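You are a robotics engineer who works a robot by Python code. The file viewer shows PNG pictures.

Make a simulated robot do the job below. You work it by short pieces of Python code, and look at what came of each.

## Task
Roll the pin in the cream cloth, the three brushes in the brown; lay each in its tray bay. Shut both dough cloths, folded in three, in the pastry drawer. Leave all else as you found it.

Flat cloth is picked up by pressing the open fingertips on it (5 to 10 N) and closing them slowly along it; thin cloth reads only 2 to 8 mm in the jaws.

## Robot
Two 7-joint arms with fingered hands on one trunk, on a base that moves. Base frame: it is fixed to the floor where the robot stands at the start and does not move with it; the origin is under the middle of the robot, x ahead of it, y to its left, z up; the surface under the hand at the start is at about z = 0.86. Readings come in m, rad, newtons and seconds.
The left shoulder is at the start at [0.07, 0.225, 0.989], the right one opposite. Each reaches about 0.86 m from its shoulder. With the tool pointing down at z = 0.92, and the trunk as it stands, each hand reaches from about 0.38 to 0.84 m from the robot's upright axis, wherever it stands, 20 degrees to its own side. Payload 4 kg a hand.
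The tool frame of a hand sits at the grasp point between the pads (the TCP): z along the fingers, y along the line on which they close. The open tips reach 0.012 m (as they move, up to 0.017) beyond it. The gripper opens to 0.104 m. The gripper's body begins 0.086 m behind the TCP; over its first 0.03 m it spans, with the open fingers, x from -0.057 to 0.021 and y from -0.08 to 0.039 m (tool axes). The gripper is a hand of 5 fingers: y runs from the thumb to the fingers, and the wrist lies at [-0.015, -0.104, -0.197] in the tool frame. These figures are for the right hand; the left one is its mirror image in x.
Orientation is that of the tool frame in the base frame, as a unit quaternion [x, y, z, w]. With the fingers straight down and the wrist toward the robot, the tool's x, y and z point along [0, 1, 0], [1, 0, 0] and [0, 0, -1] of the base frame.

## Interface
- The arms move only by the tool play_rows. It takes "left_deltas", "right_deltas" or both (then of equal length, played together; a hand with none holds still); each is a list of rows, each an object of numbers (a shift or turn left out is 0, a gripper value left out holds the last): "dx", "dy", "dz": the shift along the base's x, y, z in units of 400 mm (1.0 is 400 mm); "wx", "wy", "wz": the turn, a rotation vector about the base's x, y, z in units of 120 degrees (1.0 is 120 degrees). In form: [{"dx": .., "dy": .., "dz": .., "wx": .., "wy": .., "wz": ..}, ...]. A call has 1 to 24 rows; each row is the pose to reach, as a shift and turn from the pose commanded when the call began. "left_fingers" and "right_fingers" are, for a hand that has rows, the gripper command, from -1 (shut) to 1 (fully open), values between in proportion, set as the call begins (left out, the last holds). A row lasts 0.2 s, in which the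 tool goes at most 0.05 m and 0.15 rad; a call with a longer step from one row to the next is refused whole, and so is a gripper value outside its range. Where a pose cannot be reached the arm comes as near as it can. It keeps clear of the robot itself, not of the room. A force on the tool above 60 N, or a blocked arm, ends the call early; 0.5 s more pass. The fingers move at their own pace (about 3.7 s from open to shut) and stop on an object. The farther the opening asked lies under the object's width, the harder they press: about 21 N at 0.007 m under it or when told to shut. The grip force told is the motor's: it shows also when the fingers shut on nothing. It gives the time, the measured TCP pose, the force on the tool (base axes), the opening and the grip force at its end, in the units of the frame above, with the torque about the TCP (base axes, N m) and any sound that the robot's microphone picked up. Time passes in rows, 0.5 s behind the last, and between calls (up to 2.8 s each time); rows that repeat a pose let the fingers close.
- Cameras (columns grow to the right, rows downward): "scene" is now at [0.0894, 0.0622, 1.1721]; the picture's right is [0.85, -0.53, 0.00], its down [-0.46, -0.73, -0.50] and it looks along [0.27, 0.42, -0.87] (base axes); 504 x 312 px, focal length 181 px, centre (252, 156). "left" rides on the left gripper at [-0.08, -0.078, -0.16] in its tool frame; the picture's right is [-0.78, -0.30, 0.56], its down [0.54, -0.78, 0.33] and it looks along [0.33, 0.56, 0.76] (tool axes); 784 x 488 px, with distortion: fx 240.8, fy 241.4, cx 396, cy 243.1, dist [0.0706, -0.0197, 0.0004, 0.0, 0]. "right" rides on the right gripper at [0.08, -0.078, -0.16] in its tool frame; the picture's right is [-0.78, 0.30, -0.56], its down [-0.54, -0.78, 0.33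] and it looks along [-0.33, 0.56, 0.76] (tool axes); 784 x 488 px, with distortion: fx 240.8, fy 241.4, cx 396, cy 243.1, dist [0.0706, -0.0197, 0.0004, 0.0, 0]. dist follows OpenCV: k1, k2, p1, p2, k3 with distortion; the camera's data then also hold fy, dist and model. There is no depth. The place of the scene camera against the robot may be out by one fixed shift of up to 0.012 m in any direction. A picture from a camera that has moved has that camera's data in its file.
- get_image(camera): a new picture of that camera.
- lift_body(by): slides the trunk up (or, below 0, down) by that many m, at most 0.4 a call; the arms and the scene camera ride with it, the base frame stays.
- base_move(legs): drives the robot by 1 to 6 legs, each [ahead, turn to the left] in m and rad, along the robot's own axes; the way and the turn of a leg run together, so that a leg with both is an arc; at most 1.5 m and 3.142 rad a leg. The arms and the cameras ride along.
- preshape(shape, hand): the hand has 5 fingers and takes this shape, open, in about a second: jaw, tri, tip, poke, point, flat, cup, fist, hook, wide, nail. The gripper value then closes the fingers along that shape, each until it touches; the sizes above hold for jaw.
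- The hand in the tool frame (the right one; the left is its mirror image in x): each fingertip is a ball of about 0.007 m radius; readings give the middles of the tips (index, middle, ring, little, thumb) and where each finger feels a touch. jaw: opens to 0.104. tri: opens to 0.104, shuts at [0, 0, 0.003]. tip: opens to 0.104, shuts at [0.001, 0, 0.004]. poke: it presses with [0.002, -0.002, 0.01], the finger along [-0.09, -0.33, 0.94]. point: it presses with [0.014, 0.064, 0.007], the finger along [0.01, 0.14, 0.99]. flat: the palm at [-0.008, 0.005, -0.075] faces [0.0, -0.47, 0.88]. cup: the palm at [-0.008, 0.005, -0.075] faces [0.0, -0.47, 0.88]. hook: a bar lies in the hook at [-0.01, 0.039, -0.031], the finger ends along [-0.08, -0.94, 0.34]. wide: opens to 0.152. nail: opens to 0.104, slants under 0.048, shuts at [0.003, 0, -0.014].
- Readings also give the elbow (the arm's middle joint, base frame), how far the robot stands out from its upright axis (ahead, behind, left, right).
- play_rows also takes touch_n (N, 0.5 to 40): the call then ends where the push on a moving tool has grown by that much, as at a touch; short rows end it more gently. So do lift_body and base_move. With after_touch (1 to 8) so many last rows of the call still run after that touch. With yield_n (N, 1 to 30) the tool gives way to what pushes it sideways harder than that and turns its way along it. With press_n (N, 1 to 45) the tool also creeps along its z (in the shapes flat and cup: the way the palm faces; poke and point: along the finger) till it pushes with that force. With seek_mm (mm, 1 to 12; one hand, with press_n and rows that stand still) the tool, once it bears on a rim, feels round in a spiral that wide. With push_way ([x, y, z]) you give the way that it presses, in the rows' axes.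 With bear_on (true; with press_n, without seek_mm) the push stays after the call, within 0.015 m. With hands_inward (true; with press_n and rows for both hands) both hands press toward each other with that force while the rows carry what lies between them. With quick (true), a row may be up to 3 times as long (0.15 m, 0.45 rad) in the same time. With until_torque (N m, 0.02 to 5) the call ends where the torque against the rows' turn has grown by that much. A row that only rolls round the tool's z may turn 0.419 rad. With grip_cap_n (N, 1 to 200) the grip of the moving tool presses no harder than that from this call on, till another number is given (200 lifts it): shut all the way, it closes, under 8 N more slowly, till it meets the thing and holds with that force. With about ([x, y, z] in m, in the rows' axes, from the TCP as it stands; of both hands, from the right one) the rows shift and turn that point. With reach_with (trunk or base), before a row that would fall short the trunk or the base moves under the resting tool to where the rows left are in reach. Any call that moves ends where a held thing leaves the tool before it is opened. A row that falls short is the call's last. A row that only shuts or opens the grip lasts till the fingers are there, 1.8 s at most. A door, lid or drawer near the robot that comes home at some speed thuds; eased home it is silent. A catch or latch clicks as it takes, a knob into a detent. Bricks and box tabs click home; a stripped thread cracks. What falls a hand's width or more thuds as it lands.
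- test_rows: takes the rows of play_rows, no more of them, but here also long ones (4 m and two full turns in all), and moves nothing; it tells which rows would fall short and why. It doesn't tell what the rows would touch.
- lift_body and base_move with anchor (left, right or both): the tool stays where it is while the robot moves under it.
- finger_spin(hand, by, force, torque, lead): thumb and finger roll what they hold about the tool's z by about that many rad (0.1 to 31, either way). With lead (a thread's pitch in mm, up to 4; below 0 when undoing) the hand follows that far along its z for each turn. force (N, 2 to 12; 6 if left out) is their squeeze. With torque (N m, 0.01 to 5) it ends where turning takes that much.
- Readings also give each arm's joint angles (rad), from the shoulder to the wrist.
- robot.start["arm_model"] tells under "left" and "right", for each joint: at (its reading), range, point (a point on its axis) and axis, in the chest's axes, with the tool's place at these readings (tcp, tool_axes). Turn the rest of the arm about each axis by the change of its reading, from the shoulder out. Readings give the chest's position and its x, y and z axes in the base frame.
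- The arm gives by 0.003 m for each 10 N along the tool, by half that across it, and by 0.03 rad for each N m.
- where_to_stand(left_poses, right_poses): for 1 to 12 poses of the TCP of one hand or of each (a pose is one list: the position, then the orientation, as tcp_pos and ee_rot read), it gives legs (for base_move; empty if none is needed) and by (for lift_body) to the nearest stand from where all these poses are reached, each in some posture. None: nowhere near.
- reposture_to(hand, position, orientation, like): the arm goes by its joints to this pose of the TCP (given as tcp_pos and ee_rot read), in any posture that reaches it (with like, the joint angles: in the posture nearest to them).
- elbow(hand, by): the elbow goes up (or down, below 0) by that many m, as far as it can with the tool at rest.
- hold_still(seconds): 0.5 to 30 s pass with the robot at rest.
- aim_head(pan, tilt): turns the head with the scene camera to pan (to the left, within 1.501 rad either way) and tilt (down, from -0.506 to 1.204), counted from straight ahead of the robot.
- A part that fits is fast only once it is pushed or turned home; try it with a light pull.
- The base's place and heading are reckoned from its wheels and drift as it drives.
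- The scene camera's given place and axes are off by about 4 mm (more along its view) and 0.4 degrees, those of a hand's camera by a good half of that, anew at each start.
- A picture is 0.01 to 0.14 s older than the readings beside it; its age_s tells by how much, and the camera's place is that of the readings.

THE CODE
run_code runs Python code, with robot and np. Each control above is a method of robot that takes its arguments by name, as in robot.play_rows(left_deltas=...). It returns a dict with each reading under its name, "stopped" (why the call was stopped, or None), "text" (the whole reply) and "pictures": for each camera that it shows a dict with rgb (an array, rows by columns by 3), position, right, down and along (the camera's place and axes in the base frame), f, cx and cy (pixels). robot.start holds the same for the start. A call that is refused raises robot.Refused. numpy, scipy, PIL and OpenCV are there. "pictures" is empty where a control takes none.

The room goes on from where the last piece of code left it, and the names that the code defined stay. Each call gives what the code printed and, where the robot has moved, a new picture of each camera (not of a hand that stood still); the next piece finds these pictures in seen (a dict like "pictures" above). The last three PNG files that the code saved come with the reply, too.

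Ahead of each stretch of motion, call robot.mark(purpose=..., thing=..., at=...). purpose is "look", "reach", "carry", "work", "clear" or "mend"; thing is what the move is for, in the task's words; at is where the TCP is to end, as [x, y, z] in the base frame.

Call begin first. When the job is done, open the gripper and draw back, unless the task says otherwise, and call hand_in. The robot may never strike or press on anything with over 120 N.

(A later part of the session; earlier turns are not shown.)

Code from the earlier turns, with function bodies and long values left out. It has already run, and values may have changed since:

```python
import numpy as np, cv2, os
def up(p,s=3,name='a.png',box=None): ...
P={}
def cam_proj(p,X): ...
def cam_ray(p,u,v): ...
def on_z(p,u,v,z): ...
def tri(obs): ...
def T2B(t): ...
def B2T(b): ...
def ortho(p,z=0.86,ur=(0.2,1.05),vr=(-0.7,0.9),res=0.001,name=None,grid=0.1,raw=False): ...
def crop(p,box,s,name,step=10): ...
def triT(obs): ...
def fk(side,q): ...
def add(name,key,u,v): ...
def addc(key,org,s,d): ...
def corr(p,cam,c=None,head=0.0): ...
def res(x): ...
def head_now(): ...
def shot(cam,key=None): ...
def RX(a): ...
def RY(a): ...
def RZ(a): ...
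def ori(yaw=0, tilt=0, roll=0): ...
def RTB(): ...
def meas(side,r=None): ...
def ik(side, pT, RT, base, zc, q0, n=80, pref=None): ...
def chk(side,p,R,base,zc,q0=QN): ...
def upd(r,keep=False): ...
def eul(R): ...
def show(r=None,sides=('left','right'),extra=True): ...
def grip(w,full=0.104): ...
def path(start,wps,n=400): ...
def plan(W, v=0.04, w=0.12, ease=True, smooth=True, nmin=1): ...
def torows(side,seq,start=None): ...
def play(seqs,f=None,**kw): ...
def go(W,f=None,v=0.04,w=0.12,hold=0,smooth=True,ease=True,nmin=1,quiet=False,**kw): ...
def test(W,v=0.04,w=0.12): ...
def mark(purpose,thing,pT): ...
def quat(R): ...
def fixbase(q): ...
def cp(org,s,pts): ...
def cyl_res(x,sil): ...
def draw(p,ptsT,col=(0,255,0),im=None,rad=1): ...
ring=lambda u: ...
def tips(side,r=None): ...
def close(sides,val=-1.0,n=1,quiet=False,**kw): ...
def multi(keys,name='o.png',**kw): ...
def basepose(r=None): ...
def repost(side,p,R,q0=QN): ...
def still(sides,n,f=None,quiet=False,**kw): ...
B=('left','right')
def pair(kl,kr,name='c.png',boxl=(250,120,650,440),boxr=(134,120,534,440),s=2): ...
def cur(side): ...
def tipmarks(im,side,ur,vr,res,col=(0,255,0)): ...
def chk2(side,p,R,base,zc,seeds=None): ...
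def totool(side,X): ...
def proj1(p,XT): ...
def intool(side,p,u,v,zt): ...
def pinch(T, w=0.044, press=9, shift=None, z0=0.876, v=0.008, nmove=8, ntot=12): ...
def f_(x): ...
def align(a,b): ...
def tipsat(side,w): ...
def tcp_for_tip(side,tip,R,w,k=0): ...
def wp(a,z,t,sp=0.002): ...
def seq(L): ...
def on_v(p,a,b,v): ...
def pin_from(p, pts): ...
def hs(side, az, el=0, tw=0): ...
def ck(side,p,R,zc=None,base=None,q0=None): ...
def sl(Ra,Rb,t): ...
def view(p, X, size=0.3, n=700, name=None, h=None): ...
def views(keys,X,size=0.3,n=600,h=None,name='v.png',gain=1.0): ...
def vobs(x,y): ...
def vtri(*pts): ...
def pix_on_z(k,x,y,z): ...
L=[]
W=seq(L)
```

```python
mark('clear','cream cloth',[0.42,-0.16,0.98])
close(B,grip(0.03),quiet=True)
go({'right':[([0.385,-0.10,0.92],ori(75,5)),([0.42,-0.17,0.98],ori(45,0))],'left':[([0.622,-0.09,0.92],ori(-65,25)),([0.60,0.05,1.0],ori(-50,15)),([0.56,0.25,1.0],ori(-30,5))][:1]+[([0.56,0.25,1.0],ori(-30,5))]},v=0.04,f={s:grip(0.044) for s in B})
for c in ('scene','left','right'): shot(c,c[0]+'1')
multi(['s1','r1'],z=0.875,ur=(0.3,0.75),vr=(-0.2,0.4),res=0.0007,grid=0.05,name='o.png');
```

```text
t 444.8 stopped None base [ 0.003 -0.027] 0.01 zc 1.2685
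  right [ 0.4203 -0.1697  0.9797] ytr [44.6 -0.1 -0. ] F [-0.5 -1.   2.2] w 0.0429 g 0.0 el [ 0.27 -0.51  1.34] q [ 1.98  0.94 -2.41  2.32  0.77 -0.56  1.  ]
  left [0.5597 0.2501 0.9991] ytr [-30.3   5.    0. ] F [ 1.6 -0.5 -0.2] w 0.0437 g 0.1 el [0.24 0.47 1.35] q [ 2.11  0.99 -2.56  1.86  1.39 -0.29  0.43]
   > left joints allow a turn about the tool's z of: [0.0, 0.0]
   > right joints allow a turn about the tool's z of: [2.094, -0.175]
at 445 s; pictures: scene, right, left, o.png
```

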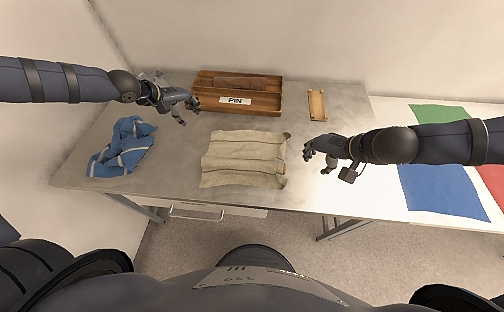

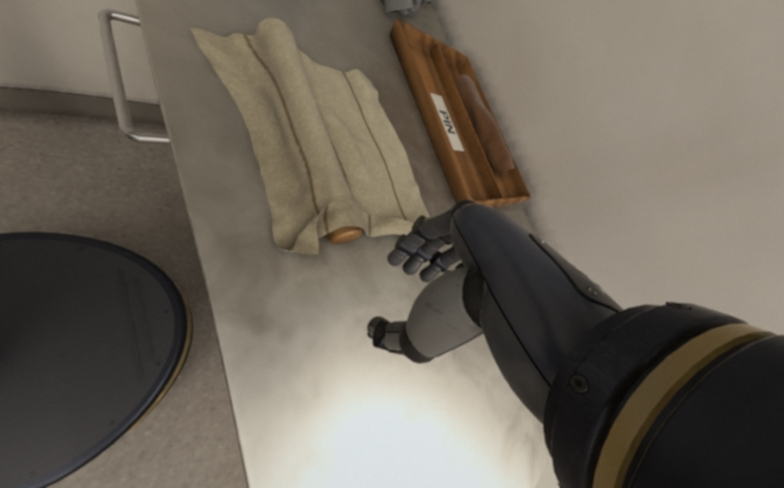

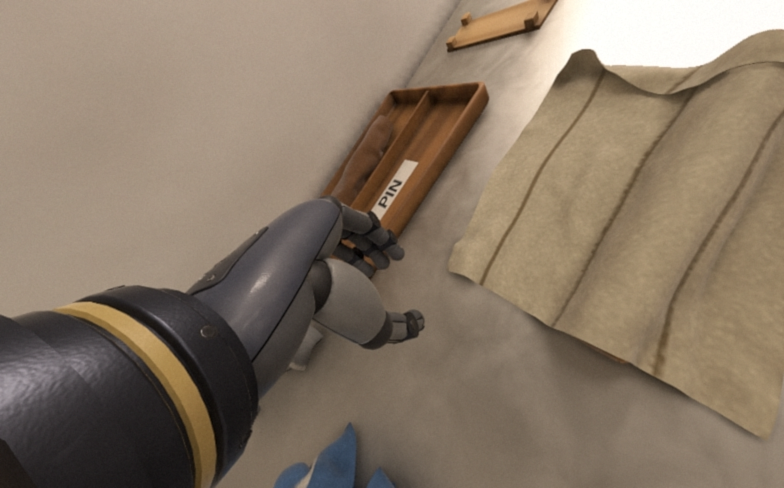

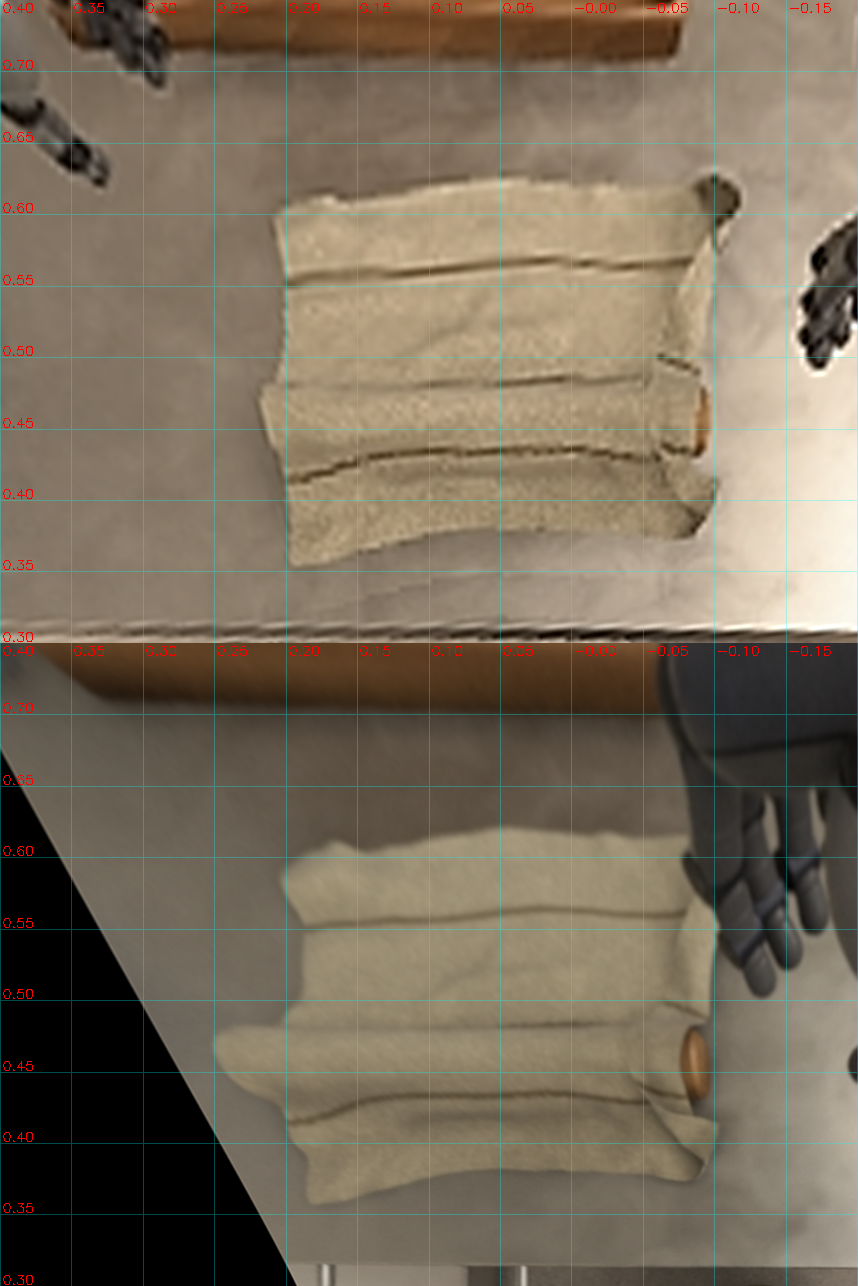

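```python
views(['s1','l1','r1'],[0.50,-0.08,0.88],size=0.3,n=520,name='v.png',gain=1.2);
crop(P['r1'],(250,150,450,290),5,'c.png',step=20);
crop(P['l1'],(540,10,784,130),5,'c2.png',step=20);
```

```text
at 445 s; pictures: v.png, c.png, c2.png
```

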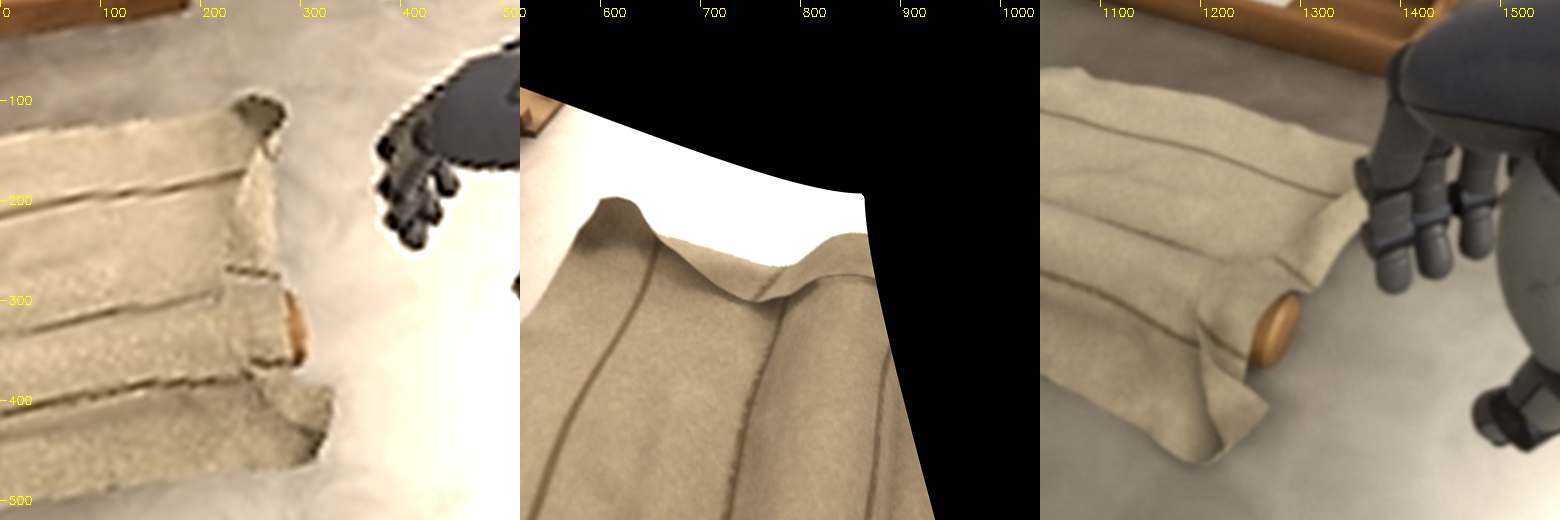

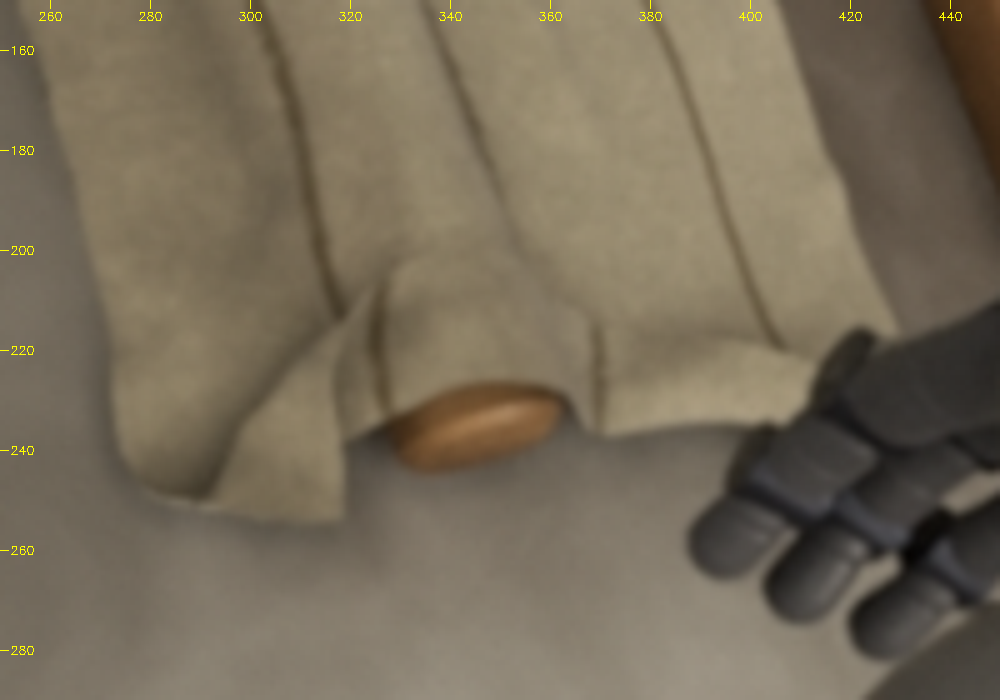

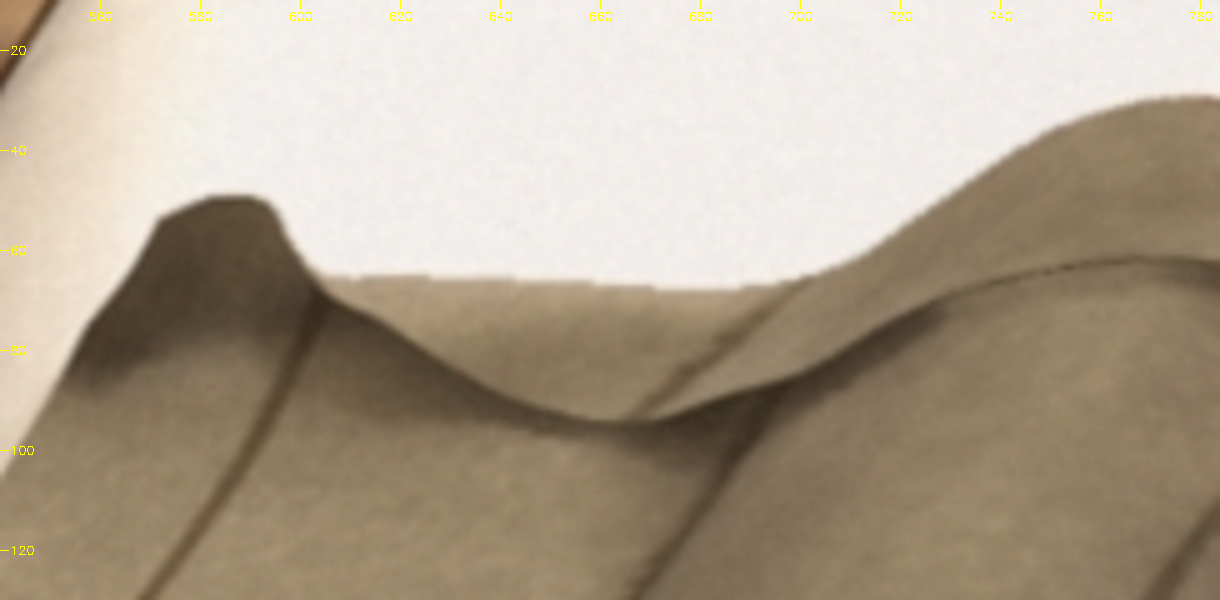

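```python
print(tipsat('left',0.02),tipsat('left',0.1))
ck('left',[0.497,-0.013,0.875],ori(-90,4)); ck('left',[0.497,-0.055,0.875],ori(-90,2))
views(['s1','l1','r1'],[0.47,-0.07,0.88],size=0.2,n=520,name='v.png',gain=1.2);
```

```text
[[-0.006   0.017   0.0038]
 [ 0.011   0.017   0.004 ]
 [ 0.0272  0.018   0.    ]
 [ 0.0422  0.019  -0.0133]
 [-0.     -0.018   0.0028]] [[-0.006   0.057   0.003 ]
 [ 0.011   0.057   0.004 ]
 [ 0.028   0.058   0.    ]
 [ 0.043   0.0552 -0.0187]
 [-0.     -0.058   0.002 ]]
left [ 0.497 -0.013  0.875] q [ 0.89  0.48 -1.2   1.5   1.48 -1.   -0.82] err 0.0 0.0 el [0.31 0.34 1.08] m 0.88
left [ 0.497 -0.055  0.875] q [ 0.94  0.38 -1.27  1.45  1.42 -0.99 -0.72] err 0.0 0.0 el [0.33 0.3  1.09] m 0.78
at 445 s; pictures: v.png
```

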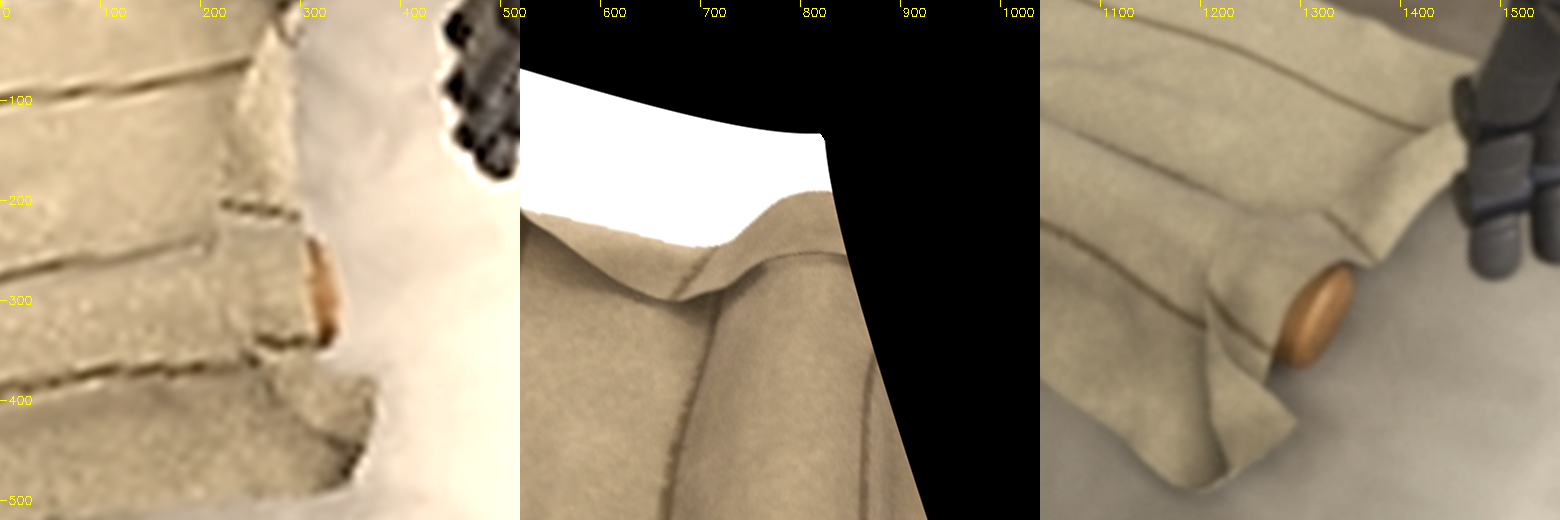

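```python
print('lip s2',vtri((220,203),(672,300),(1323,213)))
print('fold s2',vtri((300,216),(720,246),(1375,262)))
print('pin end',vtri((320,293),(1318,315)))
print('lip s1',vtri((248,340),(1208,292)))
print('A',vtri((378,378),(1297,424)))
print('s3 lip',vtri((250,62),(1425,130)))
```

```text
lip s2 (array([ 0.5096, -0.0602,  0.8621]), array([0.2, 2.3, 1.6]))
fold s2 (array([ 0.4961, -0.0914,  0.8644]), array([0. , 1.4, 1. ]))
pin end (array([ 0.4502, -0.0896,  0.8826]), array([0.1, 0.3]))
lip s1 (array([ 0.4279, -0.0577,  0.8995]), array([0.5, 1.5]))
A (array([ 0.4119, -0.1041,  0.8789]), array([0.1, 0.4]))
s3 lip (array([ 0.5593, -0.082 ,  0.8819]), array([0.7, 1.9]))
at 445 s; pictures: none, as the robot has not moved
```

```python
th=np.array([0.505,-0.012,0.869])
def pose_th(yaw,tilt,w,z=None):
    R=ori(yaw,tilt); p=tcp_for_tip('left',th,R,w,k=4)
    if z is not None: p[2]=z
    return p,R
p,R=pose_th(-68,6,0.02); print(p, (tipsat('left',0.02)@R.T+p).round(3))
p2,R2=pose_th(-68,2.5,0.09); print((tipsat('left',0.09)@R2.T+p2).round(3))
p3,R3=pose_th(-98,2.0,0.09); print((tipsat('left',0.09)@R3.T+p3).round(3))
W={'left':[([0.53,0.08,0.96],ori(-55,6)),(p+[0,0,0.03],R),(p+[0,0,0.005],R)]}
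test({'left':W['left']+[(p2,R2),(p3,R3)]});
```

```text
[ 0.5116 -0.0283  0.8737] [[ 0.513 -0.047  0.872]
 [ 0.528 -0.04   0.871]
 [ 0.544 -0.035  0.876]
 [ 0.557 -0.029  0.889]
 [ 0.505 -0.012  0.869]]
[[ 0.539 -0.112  0.873]
 [ 0.555 -0.105  0.872]
 [ 0.57  -0.1    0.876]
 [ 0.583 -0.091  0.894]
 [ 0.505 -0.012  0.869]]
[[ 0.484 -0.115  0.872]
 [ 0.501 -0.118  0.871]
 [ 0.518 -0.121  0.875]
 [ 0.533 -0.12   0.893]
 [ 0.505 -0.012  0.869]]
TEST 15 every row is in reach
left fingertips at the last pose, as now bent (base frame): [[0.492, 0.071, 0.871], [0.508, 0.074, 0.871], [0.524, 0.076, 0.874], [0.54, 0.079, 0.887], [0.486, 0.131, 0.87]]
at 445 s; pictures: scene
```

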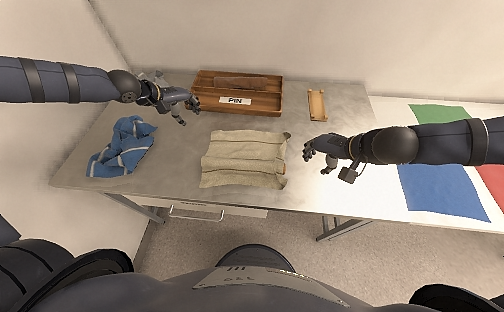

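```python
mark('mend','cream cloth',p3)
Rr=ori(45,0)
W['right']=[([0.44,-0.24,0.98],Rr),([0.45,-0.25,0.98],Rr),([0.45,-0.25,0.98],Rr)]
go(W,f={'left':grip(0.02)},v=0.04,quiet=True)
r=still(('left',),6,press_n=5,push_way=[0,0,-1])
z0=meas('left')[0][2]; print(tips('left').round(4))
dz=z0-p[2]
rows=[]
for i in range(14):
    t=min(1,(i+1)/12.5); w=0.02+0.07*t
    q,Rq=pose_th(-68,6-3.5*t,w); q[2]=z0+0.0005; rows.append((q,Rq))
r=play({'left':rows},{'left':grip(0.09)},press_n=4,push_way=[0,0,-1]); show(r,('left',)); print(tips('left').round(4))
for c in ('scene','right'): shot(c,c[0]+'1')
views(['s1','r1'],[0.50,-0.08,0.88],size=0.25,n=600,name='v.png',gain=1.2);
```

```text
t 449.0 stopped None base [ 0.003 -0.027] 0.01 zc 1.2682
  left [ 0.512  -0.0289  0.8745] ytr [-67.8   6.1   0.2] F [-0.3 -0.5  5.7] w 0.0207 g 0.1 el [0.38 0.33 1.24] q [ 1.5   0.44 -2.15  1.63  1.26 -0.22  0.23]
   > left_mean force: [0.71, -0.76, 2.74]
   > left_touch: [-, -, -, -, [-0.003, -0.0213, 0.0121]]
   > right_mean force: [1.89, 0.42, 0.8]
   > left joints allow a turn about the tool's z of: [0.0, -3.142]
[[ 0.5134 -0.0471  0.8719]
 [ 0.5294 -0.0423  0.8723]
 [ 0.5441 -0.0355  0.876 ]
 [ 0.5578 -0.0305  0.8886]
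 [ 0.5056 -0.0122  0.8702]]
t 452.0 stopped None base [ 0.003 -0.027] 0.01 zc 1.2682
  left [ 0.5247 -0.0605  0.8734] ytr [-68.2   2.2  -0.2] F [ 0.3 -1.   4.1] w 0.064 g 0.1 el [0.39 0.28 1.24] q [ 1.53  0.29 -2.17  1.52  1.48 -0.28  0.12]
   > left joints allow a turn about the tool's z of: [0.0, 0.0]
[[ 0.5327 -0.0966  0.8709]
 [ 0.5484 -0.0901  0.8708]
 [ 0.5619 -0.0788  0.8745]
 [ 0.5767 -0.0742  0.8867]
 [ 0.5083 -0.0185  0.8686]]
at 452 s; pictures: scene, right, left, v.png
```

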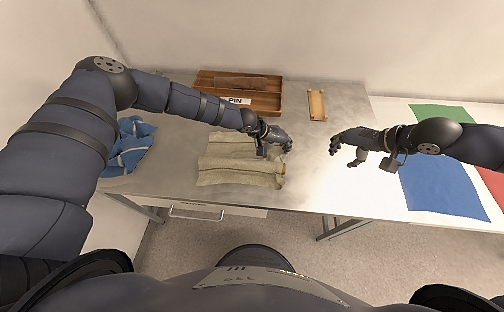

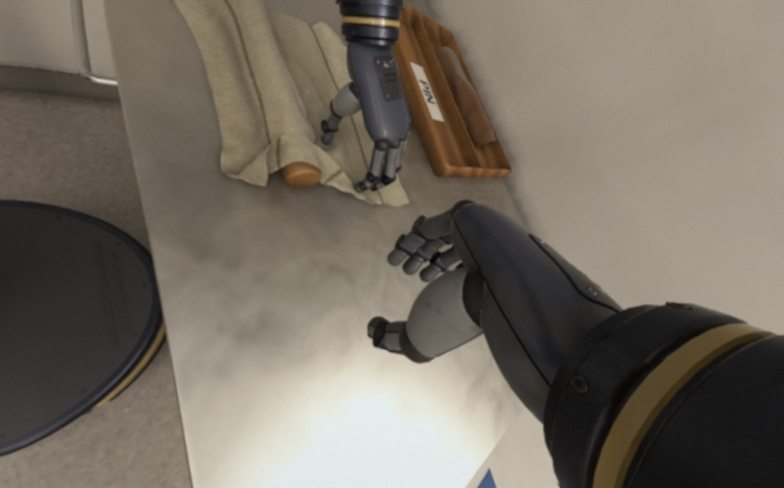

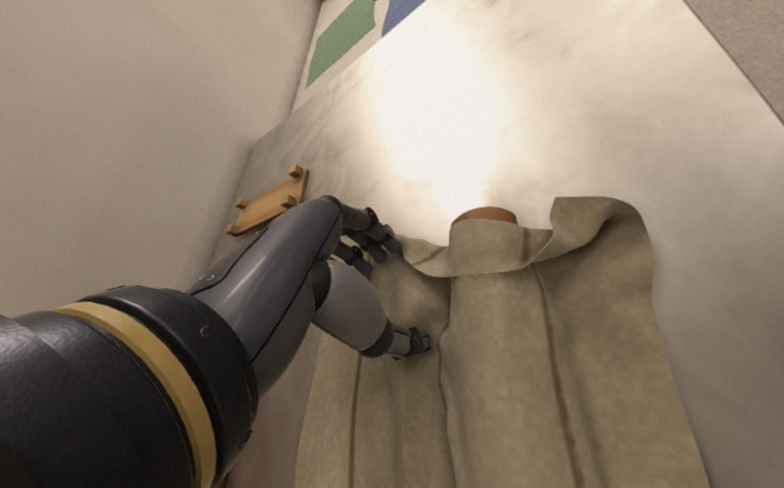

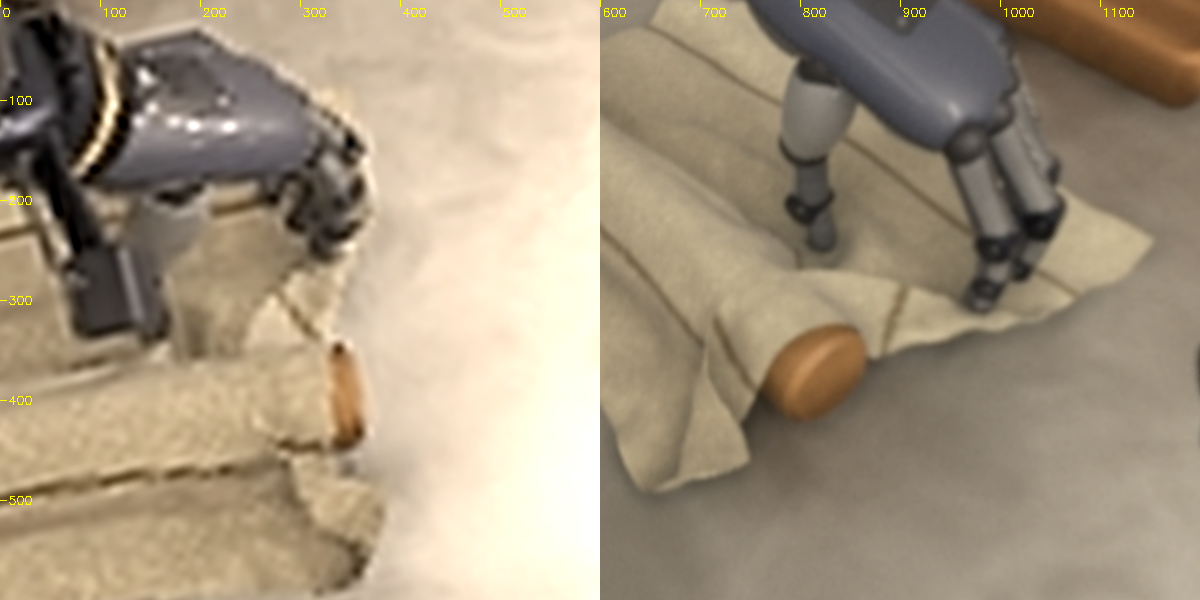

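```python
th=np.array([0.507,-0.017,0.8695])
rows=[]
for i in range(9):
    t=min(1,(i+1)/8)
    q,Rq=pose_th(-68-34*t,2.2+2*min(1,3*t),0.07+0.012*t); rows.append((q,Rq))
print((tipsat('left',0.082)@Rq.T+q).round(3))
r=play({'left':rows},{'left':grip(0.085)},press_n=4,push_way=[0,0,-1]); show(r,('left',)); print(tips('left').round(4))
for c in ('scene','right'): shot(c,c[0]+'1')
views(['s1','r1'],[0.50,-0.08,0.88],size=0.25,n=600,name='v.png',gain=1.2);
```

```text
[[ 0.481 -0.11   0.876]
 [ 0.498 -0.114  0.875]
 [ 0.514 -0.118  0.879]
 [ 0.529 -0.118  0.896]
 [ 0.507 -0.017  0.87 ]]
t 454.4 stopped None base [ 0.003 -0.027] 0.01 zc 1.2682
  left [ 0.497  -0.0648  0.8754] ytr [-101.8    3.9    0.2] F [2.9 0.6 5.5] w 0.0819 g 3.9 el [0.38 0.29 1.17] q [ 1.27  0.34 -1.76  1.34  2.01 -0.77 -1.09]
   > left joints allow a turn about the tool's z of: [2.094, -0.349]
[[ 0.4827 -0.1084  0.8748]
 [ 0.4987 -0.1129  0.8748]
 [ 0.5141 -0.1132  0.8784]
 [ 0.5296 -0.1134  0.8908]
 [ 0.507  -0.0188  0.8685]]
at 455 s; pictures: scene, left, v.png
```

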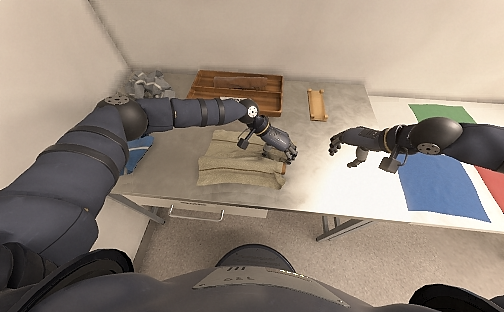

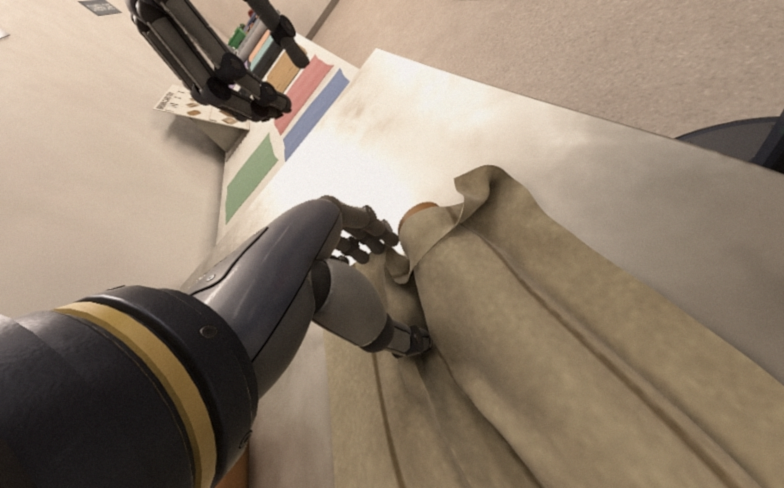

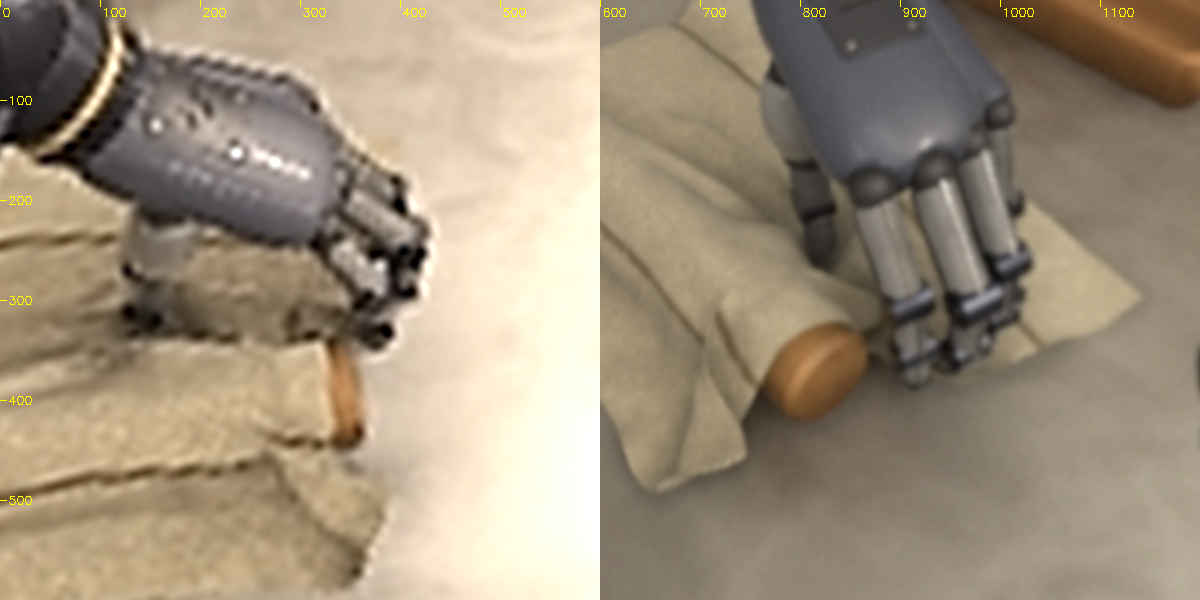

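```python
th=np.array([0.450,-0.008,0.9125])
p,R=pose_th(-81,5,0.02); print((tipsat('left',0.02)@R.T+p).round(3))
p0,R0_=cur('left')
mark('mend','cream cloth',p)
go({'left':[(p0+[0,0,0.05],sl(R0_,R,0.4))]},v=0.025,quiet=True)
go({'left':[(p+[0.01,0,0.02],R),(p+[0,0,0.008],R)]},f={'left':grip(0.02)},v=0.008,quiet=True,hold=1)
for c in ('scene','left','right'): shot(c,c[0]+'1')
show(sides=('left',)); print(tips('left').round(4))
views(['s1','l1','r1'],[0.45,-0.06,0.90],size=0.2,n=520,name='v.png',gain=1.2);
```

```text
[[ 0.45  -0.043  0.915]
 [ 0.466 -0.041  0.914]
 [ 0.482 -0.039  0.918]
 [ 0.497 -0.036  0.932]
 [ 0.45  -0.008  0.912]]
t 458.1 stopped None base [ 0.003 -0.027] 0.01 zc 1.2685
  left [ 0.4527 -0.0258  0.9245] ytr [-81.2   4.9  -0. ] F [ 1.1 -0.7  0.2] w 0.0199 g 0.1 el [0.36 0.36 1.24] q [ 1.51  0.57 -1.99  1.84  1.54 -0.42 -0.22]
   > left joints allow a turn about the tool's z of: [0.0, 0.0]
[[ 0.4492 -0.0444  0.9217]
 [ 0.4661 -0.0414  0.9217]
 [ 0.482  -0.0392  0.9257]
 [ 0.4976 -0.0381  0.9384]
 [ 0.4497 -0.0075  0.9194]]
at 458 s; pictures: scene, left, v.png
```

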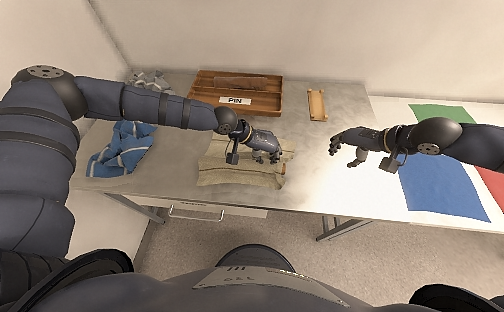

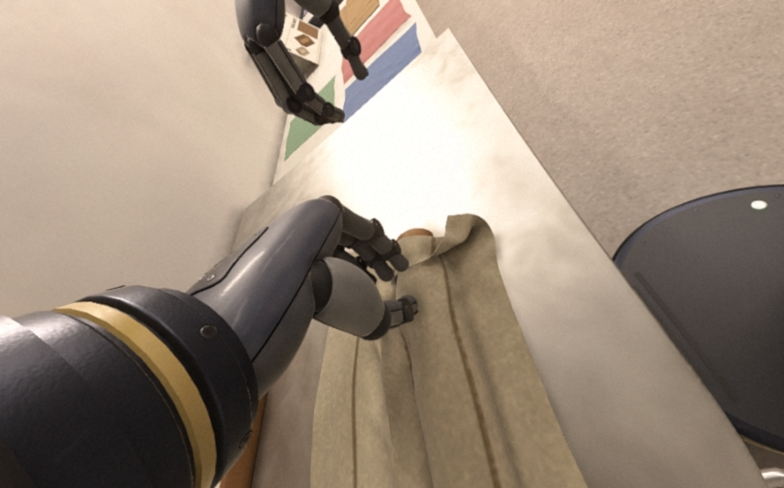

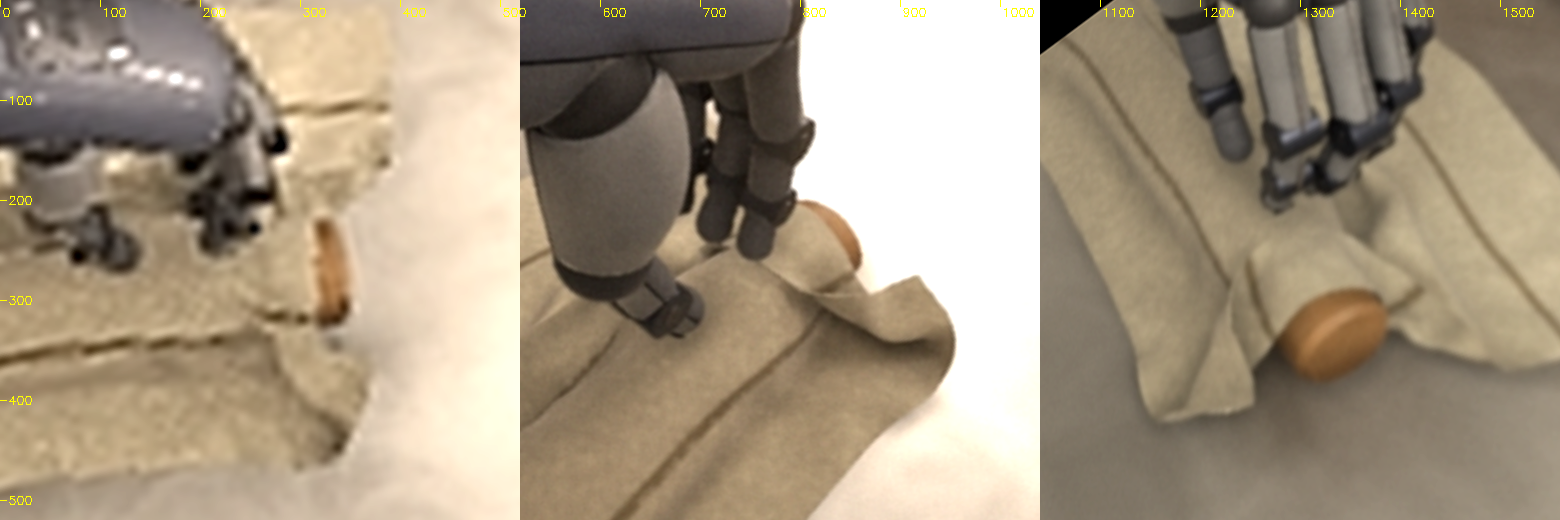

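```python
r=still(('left',),7,press_n=4,push_way=[0,0,-1]); print(tips('left').round(4))
th=tips('left')[4].copy()
rows=[]
for i in range(16):
    t=min(1,(i+1)/15); w=0.02+0.075*t
    q,Rq=pose_th(-81-5*t,5-3.7*t,w); rows.append((q,Rq))
r=play({'left':rows},{'left':grip(0.095)},press_n=4,push_way=[0,0,-1]); show(r,('left',)); print(tips('left').round(4))
for c in ('scene','left','right'): shot(c,c[0]+'1')
views(['s1','l1','r1'],[0.45,-0.07,0.90],size=0.2,n=520,name='v.png',gain=1.2);
```

```text
t 459.8 stopped None base [ 0.003 -0.027] 0.01 zc 1.2685
  left [ 0.4526 -0.0259  0.9174] ytr [-81.2   4.9  -0. ] F [ 2.4 -0.1  0.3] w 0.0199 g 0.0 el [0.36 0.36 1.24] q [ 1.49  0.56 -2.    1.83  1.53 -0.42 -0.22]
   > left_mean force: [2.44, 0.74, 0.67]
   > right_mean force: [1.02, -0.93, 0.89]
   > left joints allow a turn about the tool's z of: [0.0, 0.0]
[[ 0.4491 -0.0445  0.9146]
 [ 0.4661 -0.0415  0.9146]
 [ 0.4819 -0.0393  0.9186]
 [ 0.4976 -0.0382  0.9313]
 [ 0.4497 -0.0076  0.9123]]
t 463.5 stopped None base [ 0.003 -0.027] 0.01 zc 1.2685
  left [ 0.4537 -0.0621  0.9107] ytr [-85.7   0.9   0. ] F [-0.5 -0.3  3.9] w 0.0955 g 0.1 el [0.38 0.32 1.23] q [ 1.48  0.41 -1.97  1.73  1.58 -0.51 -0.26]
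   > left_touch: [-, -, -, -, [0.0007, -0.0547, 0.0098]]
   > left joints allow a turn about the tool's z of: [2.793, 0.0]
[[ 0.4514 -0.1173  0.9073]
 [ 0.4692 -0.116   0.9082]
 [ 0.4857 -0.1143  0.9105]
 [ 0.5003 -0.1112  0.9288]
 [ 0.4493 -0.0076  0.9065]]
at 464 s; pictures: scene, left, v.png
```

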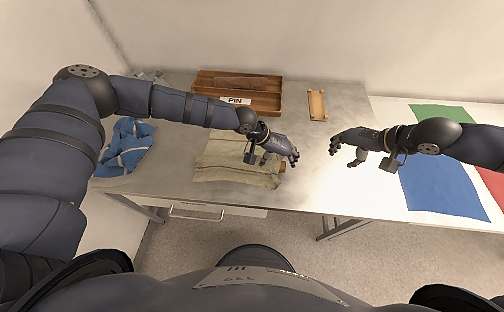

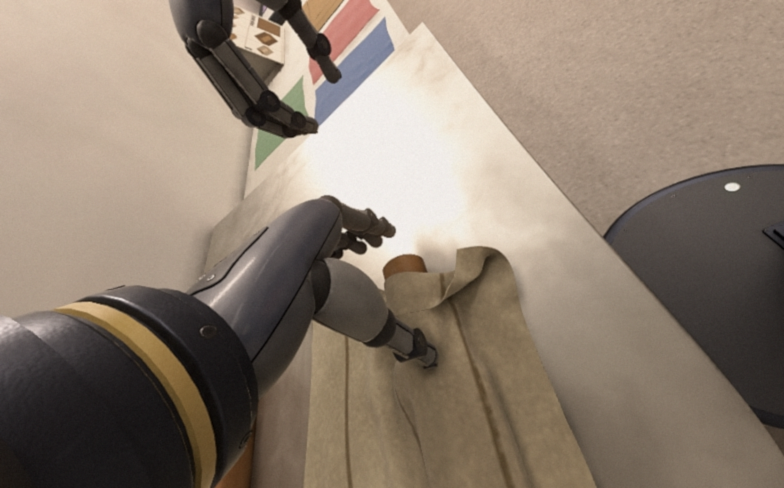

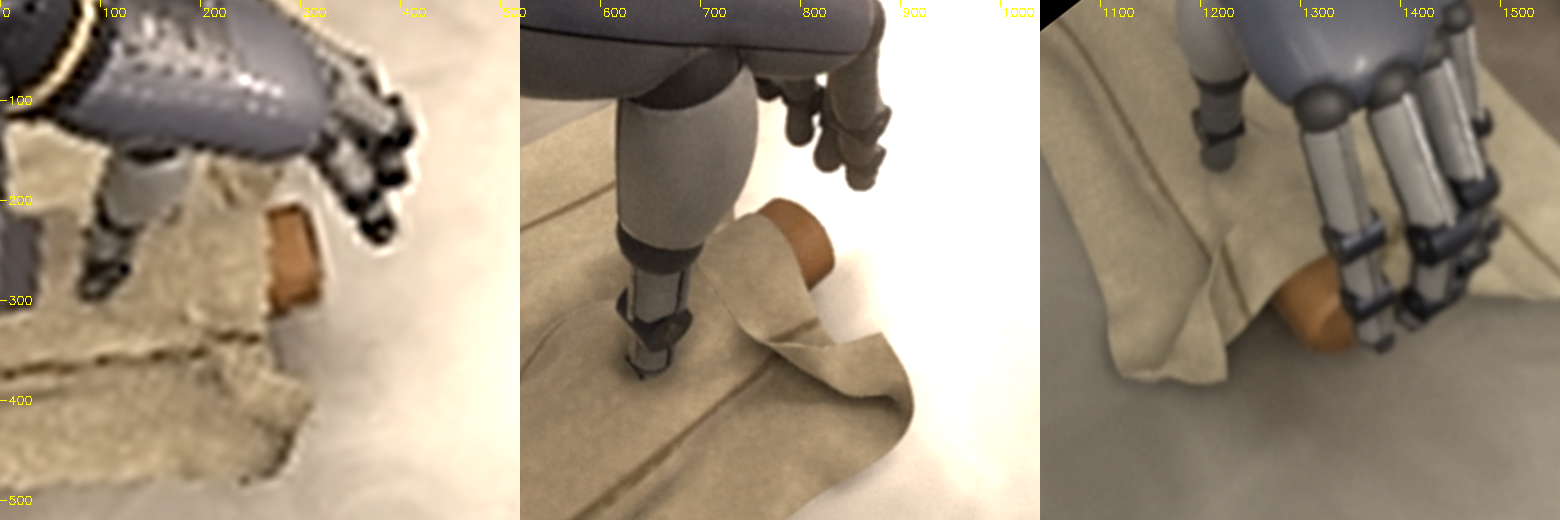

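```python
Rl=ori(-35,-10,15); Rr=ori(35,-10,-15)
p0,R0_=cur('left')
mark('reach','cream cloth',[0.57,0.20,0.93])
go({'left':[(p0+[0,0,0.03],R0_),([0.50,0.08,0.97],sl(R0_,Rl,0.5)),([0.55,0.23,0.97],Rl)],
    'right':[([0.46,-0.24,0.98],ori(45,0)),([0.50,-0.20,0.98],sl(ori(45,0),Rr,0.5)),([0.55,-0.13,0.97],Rr)]},f={s:grip(0.044) for s in B},v=0.035)
for c in ('scene','left','right'): shot(c,c[0]+'1')
multi(['s1'],z=0.865,ur=(0.3,0.75),vr=(-0.2,0.35),res=0.0006,grid=0.05,name='o.png');
```

```text
t 466.2 stopped None base [ 0.003 -0.027] 0.01 zc 1.2683
  left [0.5501 0.2296 0.9696] ytr [-35.3  -9.5  14.7] F [ 1.1 -1.5 -0.8] w 0.0433 g 0.0 el [0.28 0.46 1.3 ] q [ 1.76  0.93 -2.1   1.88  1.09 -0.81  0.46]
  right [ 0.5497 -0.1296  0.9702] ytr [ 35.3 -10.1 -14.6] F [-0.5 -2.   0.2] w 0.0429 g 0.0 el [ 0.37 -0.41  1.3 ] q [ 1.71  0.56 -2.02  1.84  1.03 -0.98  0.81]
   > left joints allow a turn about the tool's z of: [3.142, -2.618]
   > right joints allow a turn about the tool's z of: [2.618, -3.142]
at 466 s; pictures: scene, right, left, o.png
```

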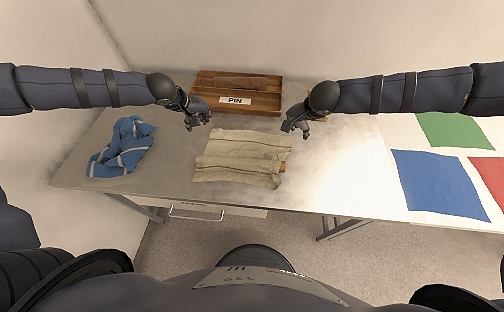

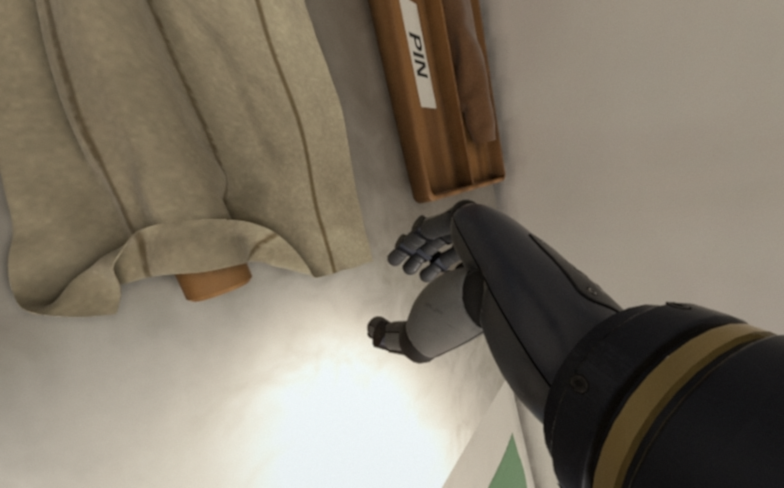

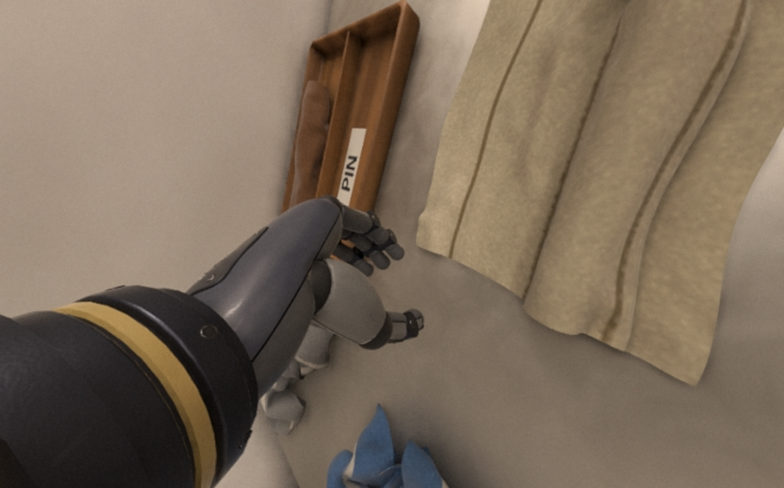

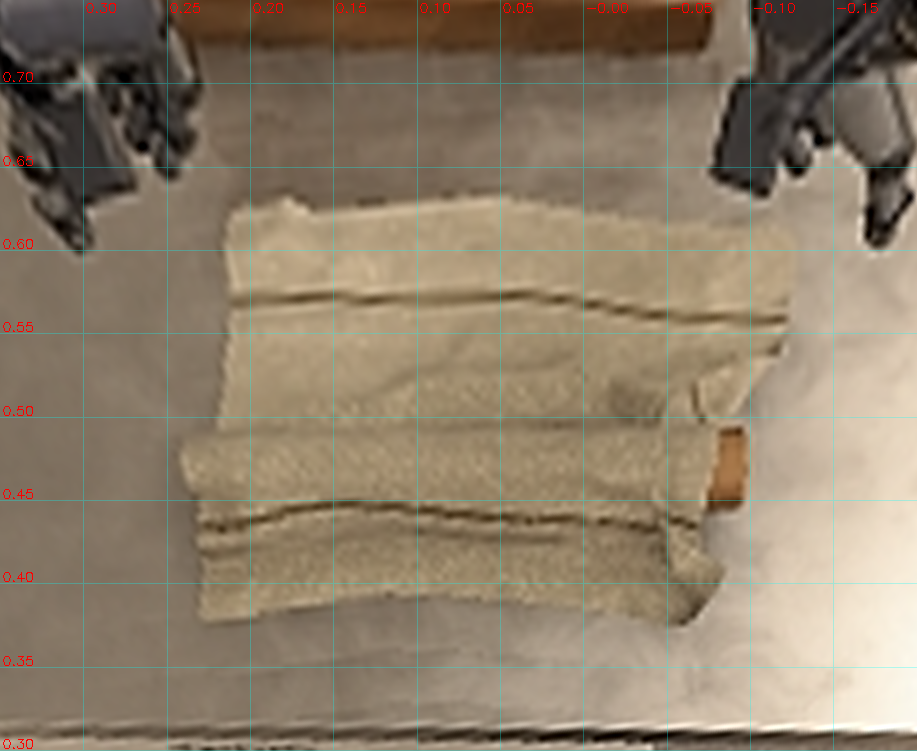

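```python
tl=np.array([0.603,0.190,0.872]); tr=np.array([0.592,-0.100,0.872])
pl=tcp_for_tip('left',tl,Rl,0.044); pr=tcp_for_tip('right',tr,Rr,0.044)
mark('work','cream cloth',pr+[0.05,0,0])
go({'left':[(pl+[0,0,0.025],Rl),(pl,Rl)],'right':[(pr+[0,0,0.025],Rr),(pr,Rr)]},v=0.025,quiet=True)
still(B,5,press_n=5,push_way=[0,0,-1],quiet=True)
pl=cur('left')[0]; pr=cur('right')[0]; print(tips('left')[0],tips('right')[0])
go({'left':[(pl+[0.045,0.002,0],Rl)],'right':[(pr+[0.056,0.002,0],Rr)]},v=0.01,press_n=5,push_way=[0,0,-1])
for c in ('scene','left','right'): shot(c,c[0]+'1')
multi(['s1'],z=0.865,ur=(0.3,0.75),vr=(-0.2,0.35),res=0.0006,grid=0.05,name='o.png');
```

```text
[0.6029 0.1901 0.8688] [ 0.5927 -0.1004  0.8684]
t 471.2 stopped None base [ 0.003 -0.027] 0.01 zc 1.2674
  left [0.6263 0.2112 0.8797] ytr [-35.4  -9.9  14.7] F [-1.1 -0.1  3.5] w 0.0441 g 0.0 el [0.34 0.39 1.25] q [ 1.53  0.66 -2.08  1.43  1.15 -0.63  0.35]
  right [ 0.6277 -0.1175  0.8785] ytr [ 35.2 -10.  -14.9] F [-2.9 -1.1  6.9] w 0.0437 g 0.0 el [ 0.39 -0.35  1.24] q [ 1.5   0.37 -2.04  1.37  1.05 -0.78  0.64]
   > left_touch: [[-0.0092, 0.0322, 0.0117], -, -, -, -]
   > right_touch: [[0.0098, 0.03, 0.012], -, -, -, -]
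   > left joints allow a turn about the tool's z of: [1.396, -2.443]
   > right joints allow a turn about the tool's z of: [1.92, -1.222]
at 471 s; pictures: scene, right, left, o.png
```

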